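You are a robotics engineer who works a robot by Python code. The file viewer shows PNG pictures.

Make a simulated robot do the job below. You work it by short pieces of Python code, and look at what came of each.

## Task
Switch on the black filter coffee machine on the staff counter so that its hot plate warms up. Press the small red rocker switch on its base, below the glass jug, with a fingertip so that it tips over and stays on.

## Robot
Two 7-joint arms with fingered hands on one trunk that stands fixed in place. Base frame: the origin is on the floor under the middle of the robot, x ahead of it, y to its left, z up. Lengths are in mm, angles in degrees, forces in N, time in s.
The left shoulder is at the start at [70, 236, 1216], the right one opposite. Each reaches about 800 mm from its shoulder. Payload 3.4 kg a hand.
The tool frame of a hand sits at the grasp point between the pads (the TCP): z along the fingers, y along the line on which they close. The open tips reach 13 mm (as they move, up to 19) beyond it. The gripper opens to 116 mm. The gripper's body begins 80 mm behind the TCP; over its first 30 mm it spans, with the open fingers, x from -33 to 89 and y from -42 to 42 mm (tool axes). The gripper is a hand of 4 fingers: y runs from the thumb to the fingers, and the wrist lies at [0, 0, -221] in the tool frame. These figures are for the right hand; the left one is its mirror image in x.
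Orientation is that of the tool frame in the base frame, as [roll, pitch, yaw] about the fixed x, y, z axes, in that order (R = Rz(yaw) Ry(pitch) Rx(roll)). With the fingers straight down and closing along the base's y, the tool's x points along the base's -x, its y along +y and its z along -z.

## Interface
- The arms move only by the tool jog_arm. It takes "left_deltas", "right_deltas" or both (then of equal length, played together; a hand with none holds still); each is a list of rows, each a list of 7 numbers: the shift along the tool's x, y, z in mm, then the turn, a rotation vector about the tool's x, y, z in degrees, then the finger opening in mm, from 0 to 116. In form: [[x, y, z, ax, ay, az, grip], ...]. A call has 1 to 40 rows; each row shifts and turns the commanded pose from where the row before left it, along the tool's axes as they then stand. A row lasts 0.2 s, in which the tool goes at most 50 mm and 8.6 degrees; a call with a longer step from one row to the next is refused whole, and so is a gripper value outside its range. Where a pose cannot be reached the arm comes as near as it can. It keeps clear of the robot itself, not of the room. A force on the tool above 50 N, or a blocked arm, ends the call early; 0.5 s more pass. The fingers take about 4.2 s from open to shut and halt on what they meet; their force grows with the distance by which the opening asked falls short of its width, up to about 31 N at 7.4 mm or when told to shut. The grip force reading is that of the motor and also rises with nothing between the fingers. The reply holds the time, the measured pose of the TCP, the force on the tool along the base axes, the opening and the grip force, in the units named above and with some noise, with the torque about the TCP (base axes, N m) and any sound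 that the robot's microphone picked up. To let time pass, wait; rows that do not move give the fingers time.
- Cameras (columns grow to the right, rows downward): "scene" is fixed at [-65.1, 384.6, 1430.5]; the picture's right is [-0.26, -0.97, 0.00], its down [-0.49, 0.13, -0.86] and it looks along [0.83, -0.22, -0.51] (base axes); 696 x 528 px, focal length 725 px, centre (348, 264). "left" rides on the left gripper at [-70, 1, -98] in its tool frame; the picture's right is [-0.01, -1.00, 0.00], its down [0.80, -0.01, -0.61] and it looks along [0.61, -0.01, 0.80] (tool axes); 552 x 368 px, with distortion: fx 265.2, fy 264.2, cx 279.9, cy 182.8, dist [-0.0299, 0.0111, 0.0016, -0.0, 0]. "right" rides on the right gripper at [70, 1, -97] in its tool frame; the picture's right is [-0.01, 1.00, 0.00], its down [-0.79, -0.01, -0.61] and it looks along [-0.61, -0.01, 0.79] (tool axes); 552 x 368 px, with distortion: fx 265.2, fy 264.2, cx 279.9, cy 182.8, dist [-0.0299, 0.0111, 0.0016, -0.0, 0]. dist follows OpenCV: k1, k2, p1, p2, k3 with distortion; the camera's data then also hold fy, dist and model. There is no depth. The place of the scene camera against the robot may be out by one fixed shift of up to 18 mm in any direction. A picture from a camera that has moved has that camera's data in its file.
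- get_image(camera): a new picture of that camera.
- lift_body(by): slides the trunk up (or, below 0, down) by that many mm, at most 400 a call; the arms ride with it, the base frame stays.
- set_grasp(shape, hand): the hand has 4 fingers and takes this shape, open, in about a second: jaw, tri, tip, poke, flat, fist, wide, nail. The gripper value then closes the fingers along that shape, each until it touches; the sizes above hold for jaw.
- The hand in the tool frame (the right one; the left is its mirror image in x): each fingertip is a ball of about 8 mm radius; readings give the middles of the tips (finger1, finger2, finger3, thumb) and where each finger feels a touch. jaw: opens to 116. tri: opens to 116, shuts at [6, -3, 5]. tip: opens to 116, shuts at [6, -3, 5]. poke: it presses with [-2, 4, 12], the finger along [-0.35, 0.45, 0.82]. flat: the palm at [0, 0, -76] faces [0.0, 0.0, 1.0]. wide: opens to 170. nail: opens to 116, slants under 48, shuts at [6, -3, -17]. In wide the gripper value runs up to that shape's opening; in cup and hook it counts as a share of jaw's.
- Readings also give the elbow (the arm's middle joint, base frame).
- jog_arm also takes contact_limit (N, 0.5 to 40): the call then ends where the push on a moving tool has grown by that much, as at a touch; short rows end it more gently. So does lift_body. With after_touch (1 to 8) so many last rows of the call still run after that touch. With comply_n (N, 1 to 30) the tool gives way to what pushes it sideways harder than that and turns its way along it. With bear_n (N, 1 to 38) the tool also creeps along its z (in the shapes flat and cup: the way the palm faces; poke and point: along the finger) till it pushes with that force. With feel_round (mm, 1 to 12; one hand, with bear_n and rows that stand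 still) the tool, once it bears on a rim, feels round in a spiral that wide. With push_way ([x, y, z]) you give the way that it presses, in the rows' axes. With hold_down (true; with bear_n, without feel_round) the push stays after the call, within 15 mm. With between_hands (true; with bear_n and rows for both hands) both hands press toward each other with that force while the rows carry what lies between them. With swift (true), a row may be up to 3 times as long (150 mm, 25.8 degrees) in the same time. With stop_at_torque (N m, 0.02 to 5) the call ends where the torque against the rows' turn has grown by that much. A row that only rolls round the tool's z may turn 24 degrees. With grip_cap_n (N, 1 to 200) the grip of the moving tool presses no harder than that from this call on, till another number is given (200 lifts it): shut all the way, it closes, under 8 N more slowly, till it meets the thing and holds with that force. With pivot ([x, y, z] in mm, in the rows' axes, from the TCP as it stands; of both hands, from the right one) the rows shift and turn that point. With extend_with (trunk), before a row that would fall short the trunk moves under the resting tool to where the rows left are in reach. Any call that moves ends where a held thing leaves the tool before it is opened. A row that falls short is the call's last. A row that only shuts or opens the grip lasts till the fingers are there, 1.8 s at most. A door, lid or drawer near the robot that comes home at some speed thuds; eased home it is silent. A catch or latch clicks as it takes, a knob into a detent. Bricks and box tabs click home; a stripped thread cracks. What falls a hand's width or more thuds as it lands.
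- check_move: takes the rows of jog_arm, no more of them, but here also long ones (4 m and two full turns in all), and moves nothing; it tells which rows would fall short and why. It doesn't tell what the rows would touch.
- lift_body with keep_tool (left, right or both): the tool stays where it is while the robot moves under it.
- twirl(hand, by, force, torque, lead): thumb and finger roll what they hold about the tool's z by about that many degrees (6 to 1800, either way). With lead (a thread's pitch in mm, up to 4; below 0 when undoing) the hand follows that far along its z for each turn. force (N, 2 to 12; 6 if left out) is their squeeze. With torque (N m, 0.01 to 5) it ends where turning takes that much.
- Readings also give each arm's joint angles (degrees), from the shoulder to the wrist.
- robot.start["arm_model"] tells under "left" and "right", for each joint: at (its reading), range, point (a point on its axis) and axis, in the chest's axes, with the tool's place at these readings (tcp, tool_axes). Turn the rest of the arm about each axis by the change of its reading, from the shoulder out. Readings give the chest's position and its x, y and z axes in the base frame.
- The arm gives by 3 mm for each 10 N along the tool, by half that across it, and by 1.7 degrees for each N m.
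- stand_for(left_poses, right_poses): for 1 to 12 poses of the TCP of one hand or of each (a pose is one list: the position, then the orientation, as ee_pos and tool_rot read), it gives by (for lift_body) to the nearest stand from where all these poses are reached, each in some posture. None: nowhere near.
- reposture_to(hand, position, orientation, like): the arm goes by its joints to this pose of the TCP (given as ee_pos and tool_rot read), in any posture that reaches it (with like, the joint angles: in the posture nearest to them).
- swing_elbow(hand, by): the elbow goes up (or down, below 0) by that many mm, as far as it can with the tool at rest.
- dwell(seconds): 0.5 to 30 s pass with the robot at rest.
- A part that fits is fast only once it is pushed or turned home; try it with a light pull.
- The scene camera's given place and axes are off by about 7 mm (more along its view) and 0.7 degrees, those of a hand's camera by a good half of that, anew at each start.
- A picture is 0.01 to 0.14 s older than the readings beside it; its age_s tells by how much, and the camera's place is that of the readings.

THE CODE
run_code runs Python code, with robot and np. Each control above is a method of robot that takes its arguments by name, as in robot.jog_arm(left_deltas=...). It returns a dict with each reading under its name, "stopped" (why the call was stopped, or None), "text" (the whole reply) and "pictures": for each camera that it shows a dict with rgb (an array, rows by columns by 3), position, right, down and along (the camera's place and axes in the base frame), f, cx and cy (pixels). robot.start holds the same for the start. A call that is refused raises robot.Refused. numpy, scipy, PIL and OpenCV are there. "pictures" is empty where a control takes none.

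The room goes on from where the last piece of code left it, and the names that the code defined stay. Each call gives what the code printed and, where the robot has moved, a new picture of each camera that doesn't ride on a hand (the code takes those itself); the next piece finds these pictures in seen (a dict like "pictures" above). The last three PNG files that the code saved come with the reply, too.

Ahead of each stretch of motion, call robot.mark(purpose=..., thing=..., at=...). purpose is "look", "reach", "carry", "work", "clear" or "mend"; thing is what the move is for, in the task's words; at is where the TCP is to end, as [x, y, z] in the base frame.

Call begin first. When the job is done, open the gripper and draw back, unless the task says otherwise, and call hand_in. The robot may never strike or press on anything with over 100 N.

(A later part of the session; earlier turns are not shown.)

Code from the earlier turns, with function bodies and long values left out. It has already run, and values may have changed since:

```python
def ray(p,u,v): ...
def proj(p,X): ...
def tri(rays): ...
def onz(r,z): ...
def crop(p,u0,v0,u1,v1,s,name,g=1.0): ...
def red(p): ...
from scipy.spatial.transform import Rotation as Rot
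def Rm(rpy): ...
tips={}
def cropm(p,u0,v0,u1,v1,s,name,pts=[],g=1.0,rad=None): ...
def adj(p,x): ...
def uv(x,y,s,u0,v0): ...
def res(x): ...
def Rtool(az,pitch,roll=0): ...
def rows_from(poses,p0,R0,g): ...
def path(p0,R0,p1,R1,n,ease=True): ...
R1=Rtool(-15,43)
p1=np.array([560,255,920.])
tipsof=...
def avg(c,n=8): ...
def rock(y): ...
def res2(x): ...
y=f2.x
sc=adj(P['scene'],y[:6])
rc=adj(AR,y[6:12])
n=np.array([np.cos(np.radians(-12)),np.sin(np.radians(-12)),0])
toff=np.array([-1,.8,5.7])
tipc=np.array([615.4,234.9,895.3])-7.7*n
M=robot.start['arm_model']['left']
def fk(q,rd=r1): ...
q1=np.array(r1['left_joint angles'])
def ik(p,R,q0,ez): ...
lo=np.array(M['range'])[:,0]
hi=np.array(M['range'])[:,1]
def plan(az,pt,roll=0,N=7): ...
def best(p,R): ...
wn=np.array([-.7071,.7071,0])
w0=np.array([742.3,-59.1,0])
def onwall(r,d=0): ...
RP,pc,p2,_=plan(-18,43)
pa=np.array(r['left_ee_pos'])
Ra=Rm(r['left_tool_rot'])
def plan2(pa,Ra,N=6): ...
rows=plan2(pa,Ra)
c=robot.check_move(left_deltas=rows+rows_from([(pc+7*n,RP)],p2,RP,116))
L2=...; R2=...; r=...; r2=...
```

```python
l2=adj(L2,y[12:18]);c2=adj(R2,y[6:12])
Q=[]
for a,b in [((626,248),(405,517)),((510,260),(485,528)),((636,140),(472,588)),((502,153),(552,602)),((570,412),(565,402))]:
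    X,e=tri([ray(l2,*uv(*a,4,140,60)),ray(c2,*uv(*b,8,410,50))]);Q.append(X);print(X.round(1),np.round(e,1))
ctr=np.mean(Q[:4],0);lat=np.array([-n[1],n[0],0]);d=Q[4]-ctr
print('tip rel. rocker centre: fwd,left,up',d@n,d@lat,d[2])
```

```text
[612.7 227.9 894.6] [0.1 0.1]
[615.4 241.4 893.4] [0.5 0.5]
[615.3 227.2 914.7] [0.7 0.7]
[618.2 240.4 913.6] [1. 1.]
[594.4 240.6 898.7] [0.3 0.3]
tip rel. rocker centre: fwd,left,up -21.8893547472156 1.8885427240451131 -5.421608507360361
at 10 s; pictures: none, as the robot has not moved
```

```python
steps=[3*n-.6*lat,4*n-.7*lat,3*n-.4*lat,2*n]+[1.0*n]*8
rows=[[*map(float,RP.T@s),0,0,0,116] for s in steps]
robot.mark(purpose='work',thing='red rocker switch of the coffee machine',at=(np.array(r2['left_ee_pos'])+np.sum(steps,0)).tolist())
r=robot.jog_arm(left_deltas=rows,contact_limit=6);print(r['text']);r3=r
print(np.round(tipsof(r),1))
L3=avg('left',4);R3=avg('right',4)
cropm(adj(L3,y[12:18]),140,60,420,280,4,'a.png',Q[:4],g=.7)
cropm(adj(R3,y[6:12]),410,50,540,160,8,'b.png',Q[:4],g=.7)
```

```text
time_s: 12.7
left_ee_pos: [605.0, 235.9, 898.3]
left_tool_rot: [179.9, 46.9, 162.2]
left_wrist_force: [-3.5, 0.8, 0.8]
left_torque: [0.06, 0.02, 0.01]
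left_opening: 0.0
left_grasp_force: 0.1
left_shape: poke
left_fingertips: [[-18.9, 13.4, -20.7], [19.1, 13.0, -21.6], [19.0, -13.5, -20.4], [-0.9, 0.9, 6.0]]
left_touch: [-, -, -, [-3.1, -0.1, 15.0]]
left_joint angles: [-57.4, 132.7, 30.3, 106.2, -141.0, 19.6, -8.3]
left_elbow: [252.7, 426.4, 1230.2]
right_ee_pos: [558.5, 14.8, 1089.2]
right_tool_rot: [-179.8, -0.2, -179.9]
right_wrist_force: [0.1, 0.3, -0.3]
right_torque: [-0.02, 0.0, 0.02]
right_opening: 116.0
right_grasp_force: 0.0
right_shape: jaw
right_fingertips: [[18.5, 65.9, 4.4], [-18.8, 66.4, 4.3], [-19.5, -65.4, 5.9], [18.2, -66.0, 5.2]]
right_joint angles: [114.3, -10.1, -107.4, 31.6, -59.4, 99.6, 130.5]
right_elbow: [315.2, -162.7, 1248.5]
left joints allow a turn about the tool's z of: [190.0, -190.0]
trunk travel left (down, up): [-653.0, 287.0]
chest position: [3.6, 2.0, 1146.2]
chest axes: [[1.0, -0.0001, -0.0025], [0.0001, 1.0, -0.0016], [0.0025, 0.0016, 1.0]]
heard: click
stopped in row 12 (left hand): the force on the tool changed by as much as was asked; the commanded pose now lies on the row's line, as far along as the tool got
[[607.  249.3 926.3]
 [581.5 257.1 899.1]
 [574.3 231.5 898.3]
 [610.  235.2 894.9]]
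at 13 s; pictures: scene, a.png, b.png
```

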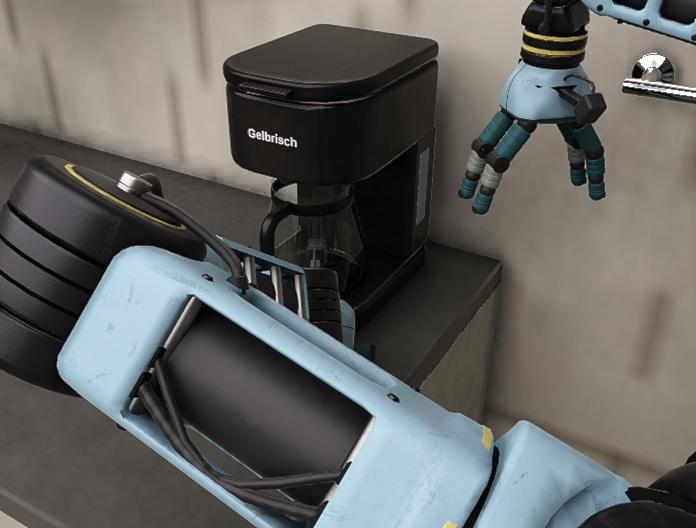

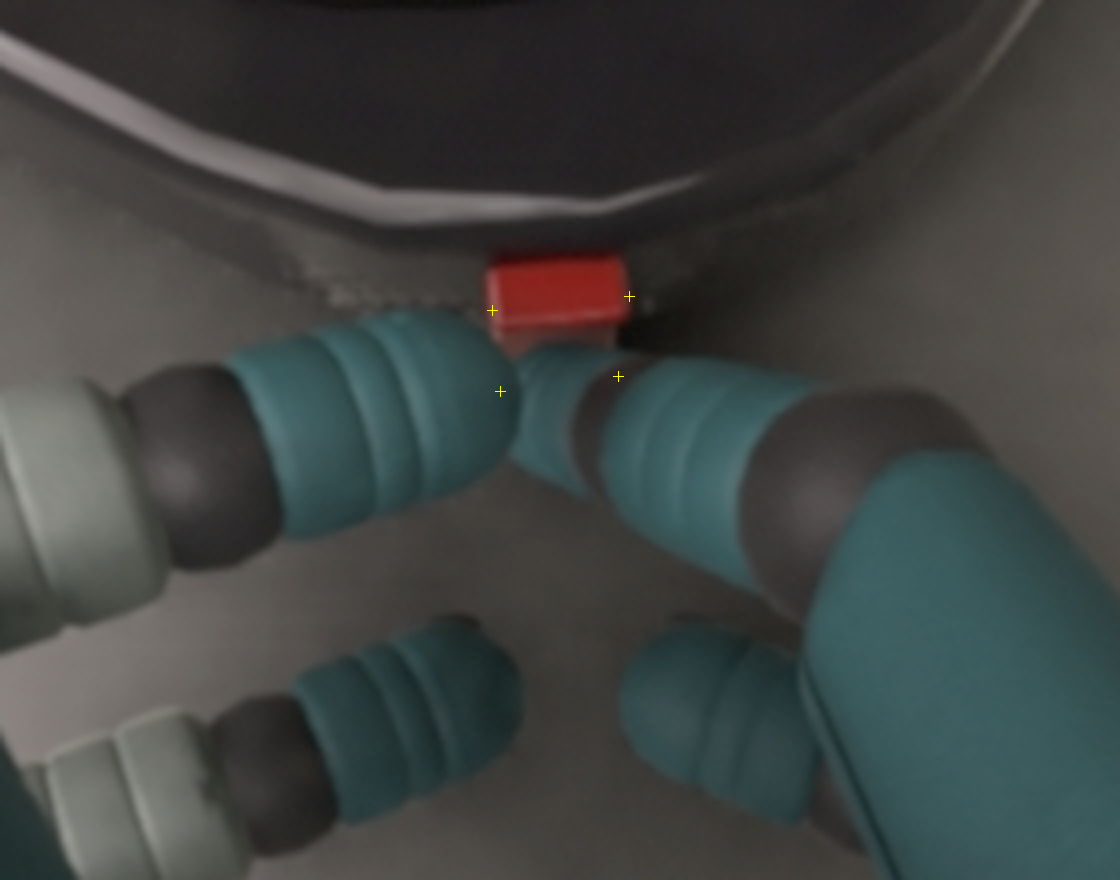

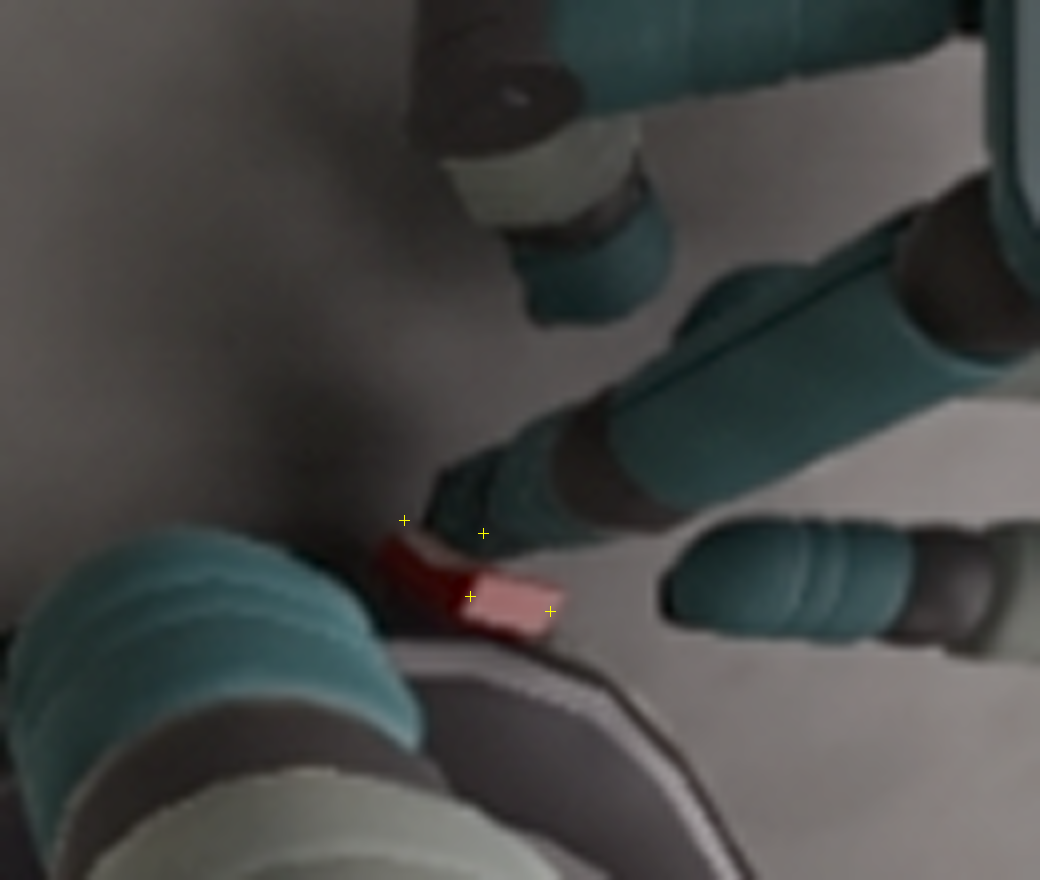

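```python
pa=np.array(r3['left_ee_pos']);Ra=Rm(r3['left_tool_rot'])
pe=pa-130*n+[0,0,80];mid=pa-65*n
poses=[]
for i in range(1,9):
    t=i/8;s=t*t*(3-2*t)
    poses.append(((1-s)**2*pa+2*s*(1-s)*mid+s*s*pe,Ra))
rows=rows_from(poses,pa,Ra,116)
c=robot.check_move(left_deltas=rows);print(c['text'])
if 'every row is in reach' in c['text']:
    robot.mark(purpose='clear',thing='red rocker switch of the coffee machine',at=pe.tolist())
    r=robot.jog_arm(left_deltas=rows);print(r['text'])
    if not r['stopped']:
        r=robot.set_grasp(shape='jaw',hand='left');print(r['text'])
    R4=avg('right',4);L4=avg('left',2)
    cropm(adj(R4,y[6:12]),430,90,510,150,12,'b.png',Q[:4],g=.7)
    cropm(R4,0,0,552,368,2,'c.png')
    cropm(L4,0,0,552,368,2,'a.png')
```

```text
every row is in reach
left fingertips at the last pose, as now bent (base frame): [[479.0, 276.0, 1006.0], [455.0, 284.0, 978.0], [447.0, 259.0, 978.0], [483.0, 262.0, 975.0]]
time_s: 14.8
left_ee_pos: [478.2, 264.4, 979.5]
left_tool_rot: [179.9, 47.0, 161.7]
left_wrist_force: [-0.2, 0.5, 0.4]
left_torque: [-0.05, 0.0, 0.01]
left_opening: 0.0
left_grasp_force: 0.1
left_shape: poke
left_fingertips: [[-18.9, 13.4, -20.7], [19.1, 13.0, -21.6], [19.0, -13.5, -20.4], [-1.1, 0.1, 5.9]]
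left_joint angles: [-3.8, 119.3, -8.1, 137.8, -126.7, 24.5, -25.8]
left_elbow: [107.9, 476.1, 1275.1]
right_ee_pos: [558.6, 14.8, 1088.9]
right_tool_rot: [-179.8, -0.3, -179.8]
right_wrist_force: [-0.6, 0.6, -0.4]
right_torque: [-0.03, 0.01, -0.01]
right_opening: 116.0
right_grasp_force: 0.0
right_shape: jaw
right_fingertips: [[18.5, 65.9, 4.4], [-18.8, 66.4, 4.3], [-19.5, -65.4, 5.9], [18.2, -66.0, 5.2]]
right_joint angles: [114.3, -10.2, -107.4, 31.3, -59.4, 99.7, 130.4]
right_elbow: [315.2, -162.7, 1248.5]
left joints allow a turn about the tool's z of: [190.0, -220.0]
trunk travel left (down, up): [-653.0, 287.0]
chest position: [3.6, 1.9, 1146.1]
chest axes: [[1.0, 0.0, -0.0025], [0.0, 1.0, -0.0015], [0.0025, 0.0015, 1.0]]
time_s: 15.7
left_ee_pos: [478.3, 264.6, 979.8]
left_tool_rot: [179.8, 47.0, 161.7]
left_wrist_force: [-0.1, -0.5, 0.4]
left_torque: [-0.02, 0.0, 0.01]
left_opening: 113.7
left_grasp_force: 0.1
left_shape: jaw
left_fingertips: [[-18.5, 62.3, 5.1], [19.1, 62.0, 4.8], [18.3, -61.9, 5.2], [-17.7, -64.2, 6.5]]
left_joint angles: [-3.8, 119.4, -8.0, 137.8, -126.6, 24.5, -25.8]
left_elbow: [108.3, 476.9, 1276.5]
right_ee_pos: [558.6, 14.9, 1089.1]
right_tool_rot: [-179.8, -0.2, -179.8]
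right_wrist_force: [0.2, 0.0, 1.1]
right_torque: [0.02, 0.02, 0.01]
right_opening: 116.0
right_grasp_force: 0.0
right_shape: jaw
right_fingertips: [[18.5, 65.9, 4.4], [-18.8, 66.4, 4.3], [-19.5, -65.4, 5.9], [18.2, -66.0, 5.2]]
right_joint angles: [114.3, -10.2, -107.4, 31.5, -59.4, 99.6, 130.5]
right_elbow: [315.2, -162.7, 1248.5]
trunk travel left (down, up): [-653.0, 287.0]
chest position: [3.7, 1.9, 1146.2]
chest axes: [[1.0, 0.0, -0.0026], [0.0, 1.0, -0.0015], [0.0026, 0.0015, 1.0]]
at 16 s; pictures: scene, b.png, c.png, a.png
```

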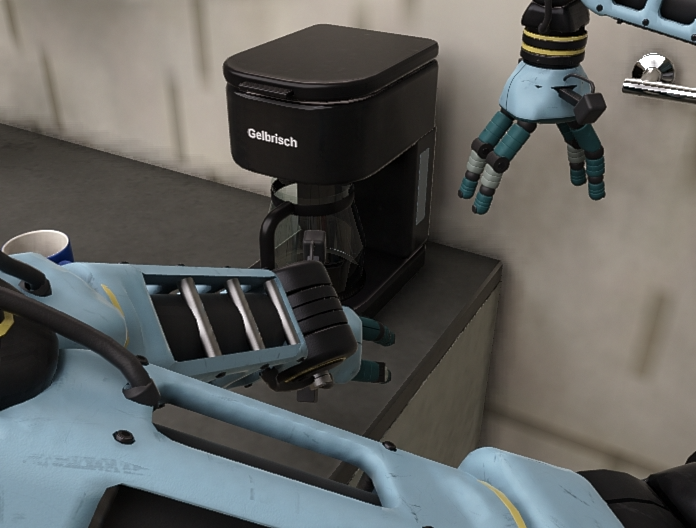

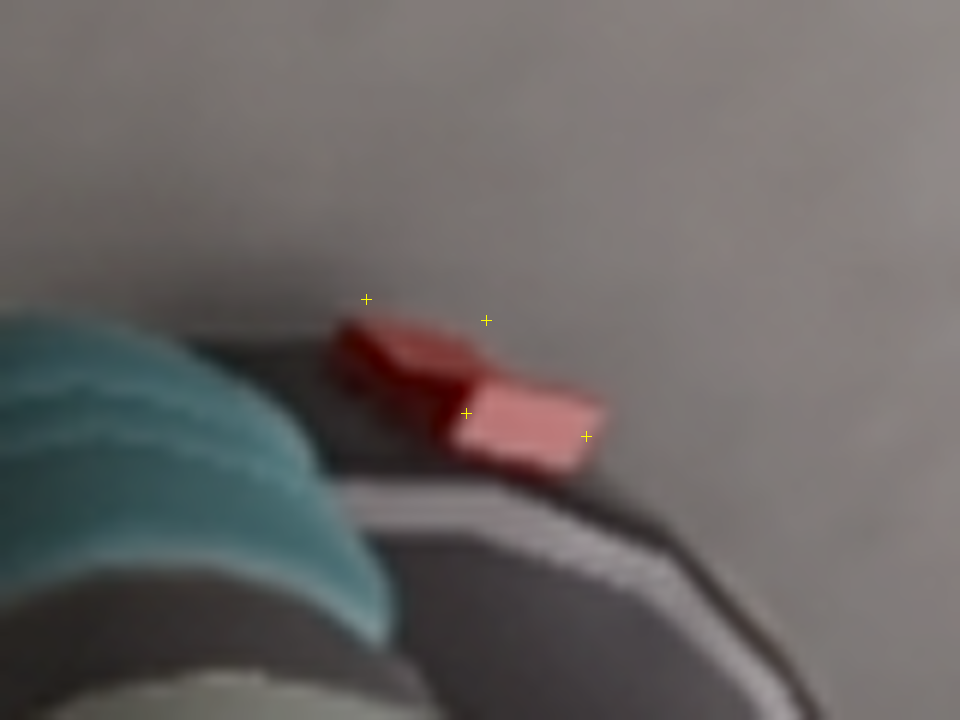

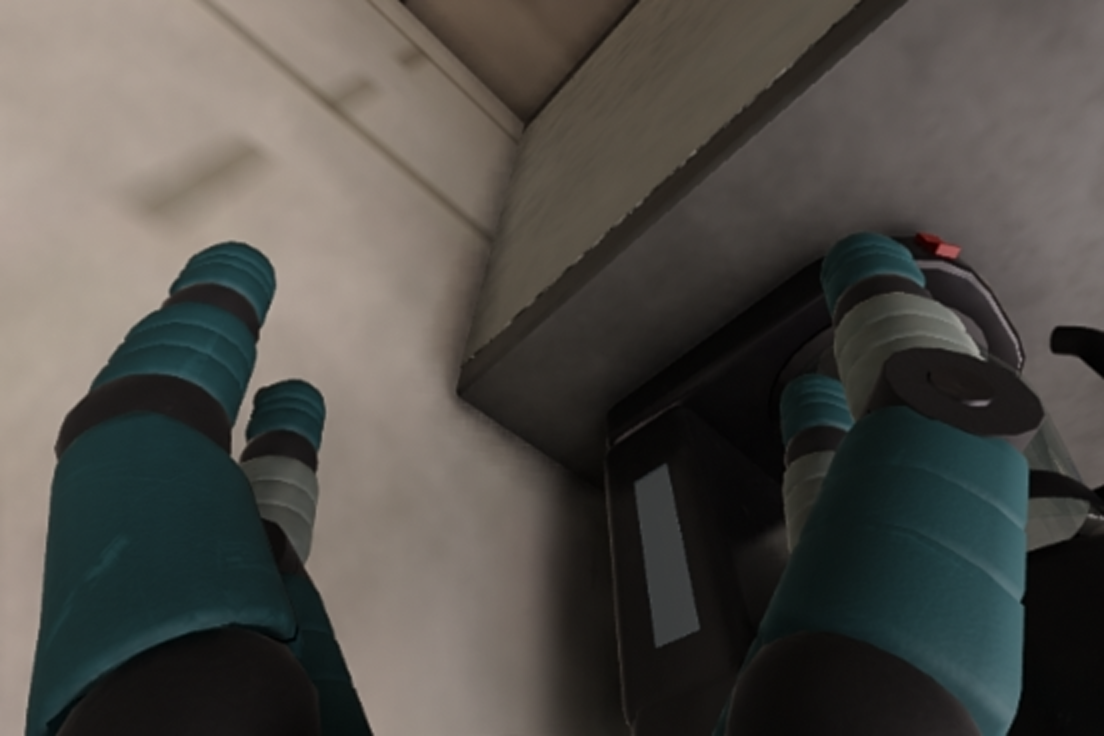

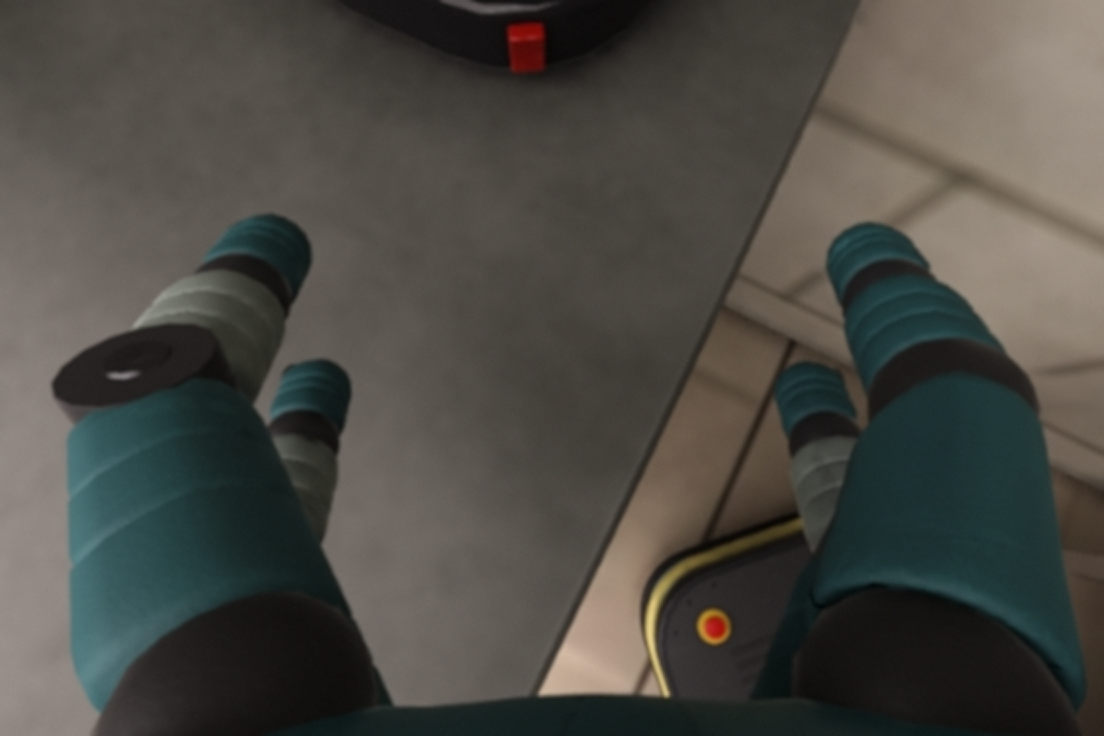

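Request:
hand_in()

```text
Handed in.
```

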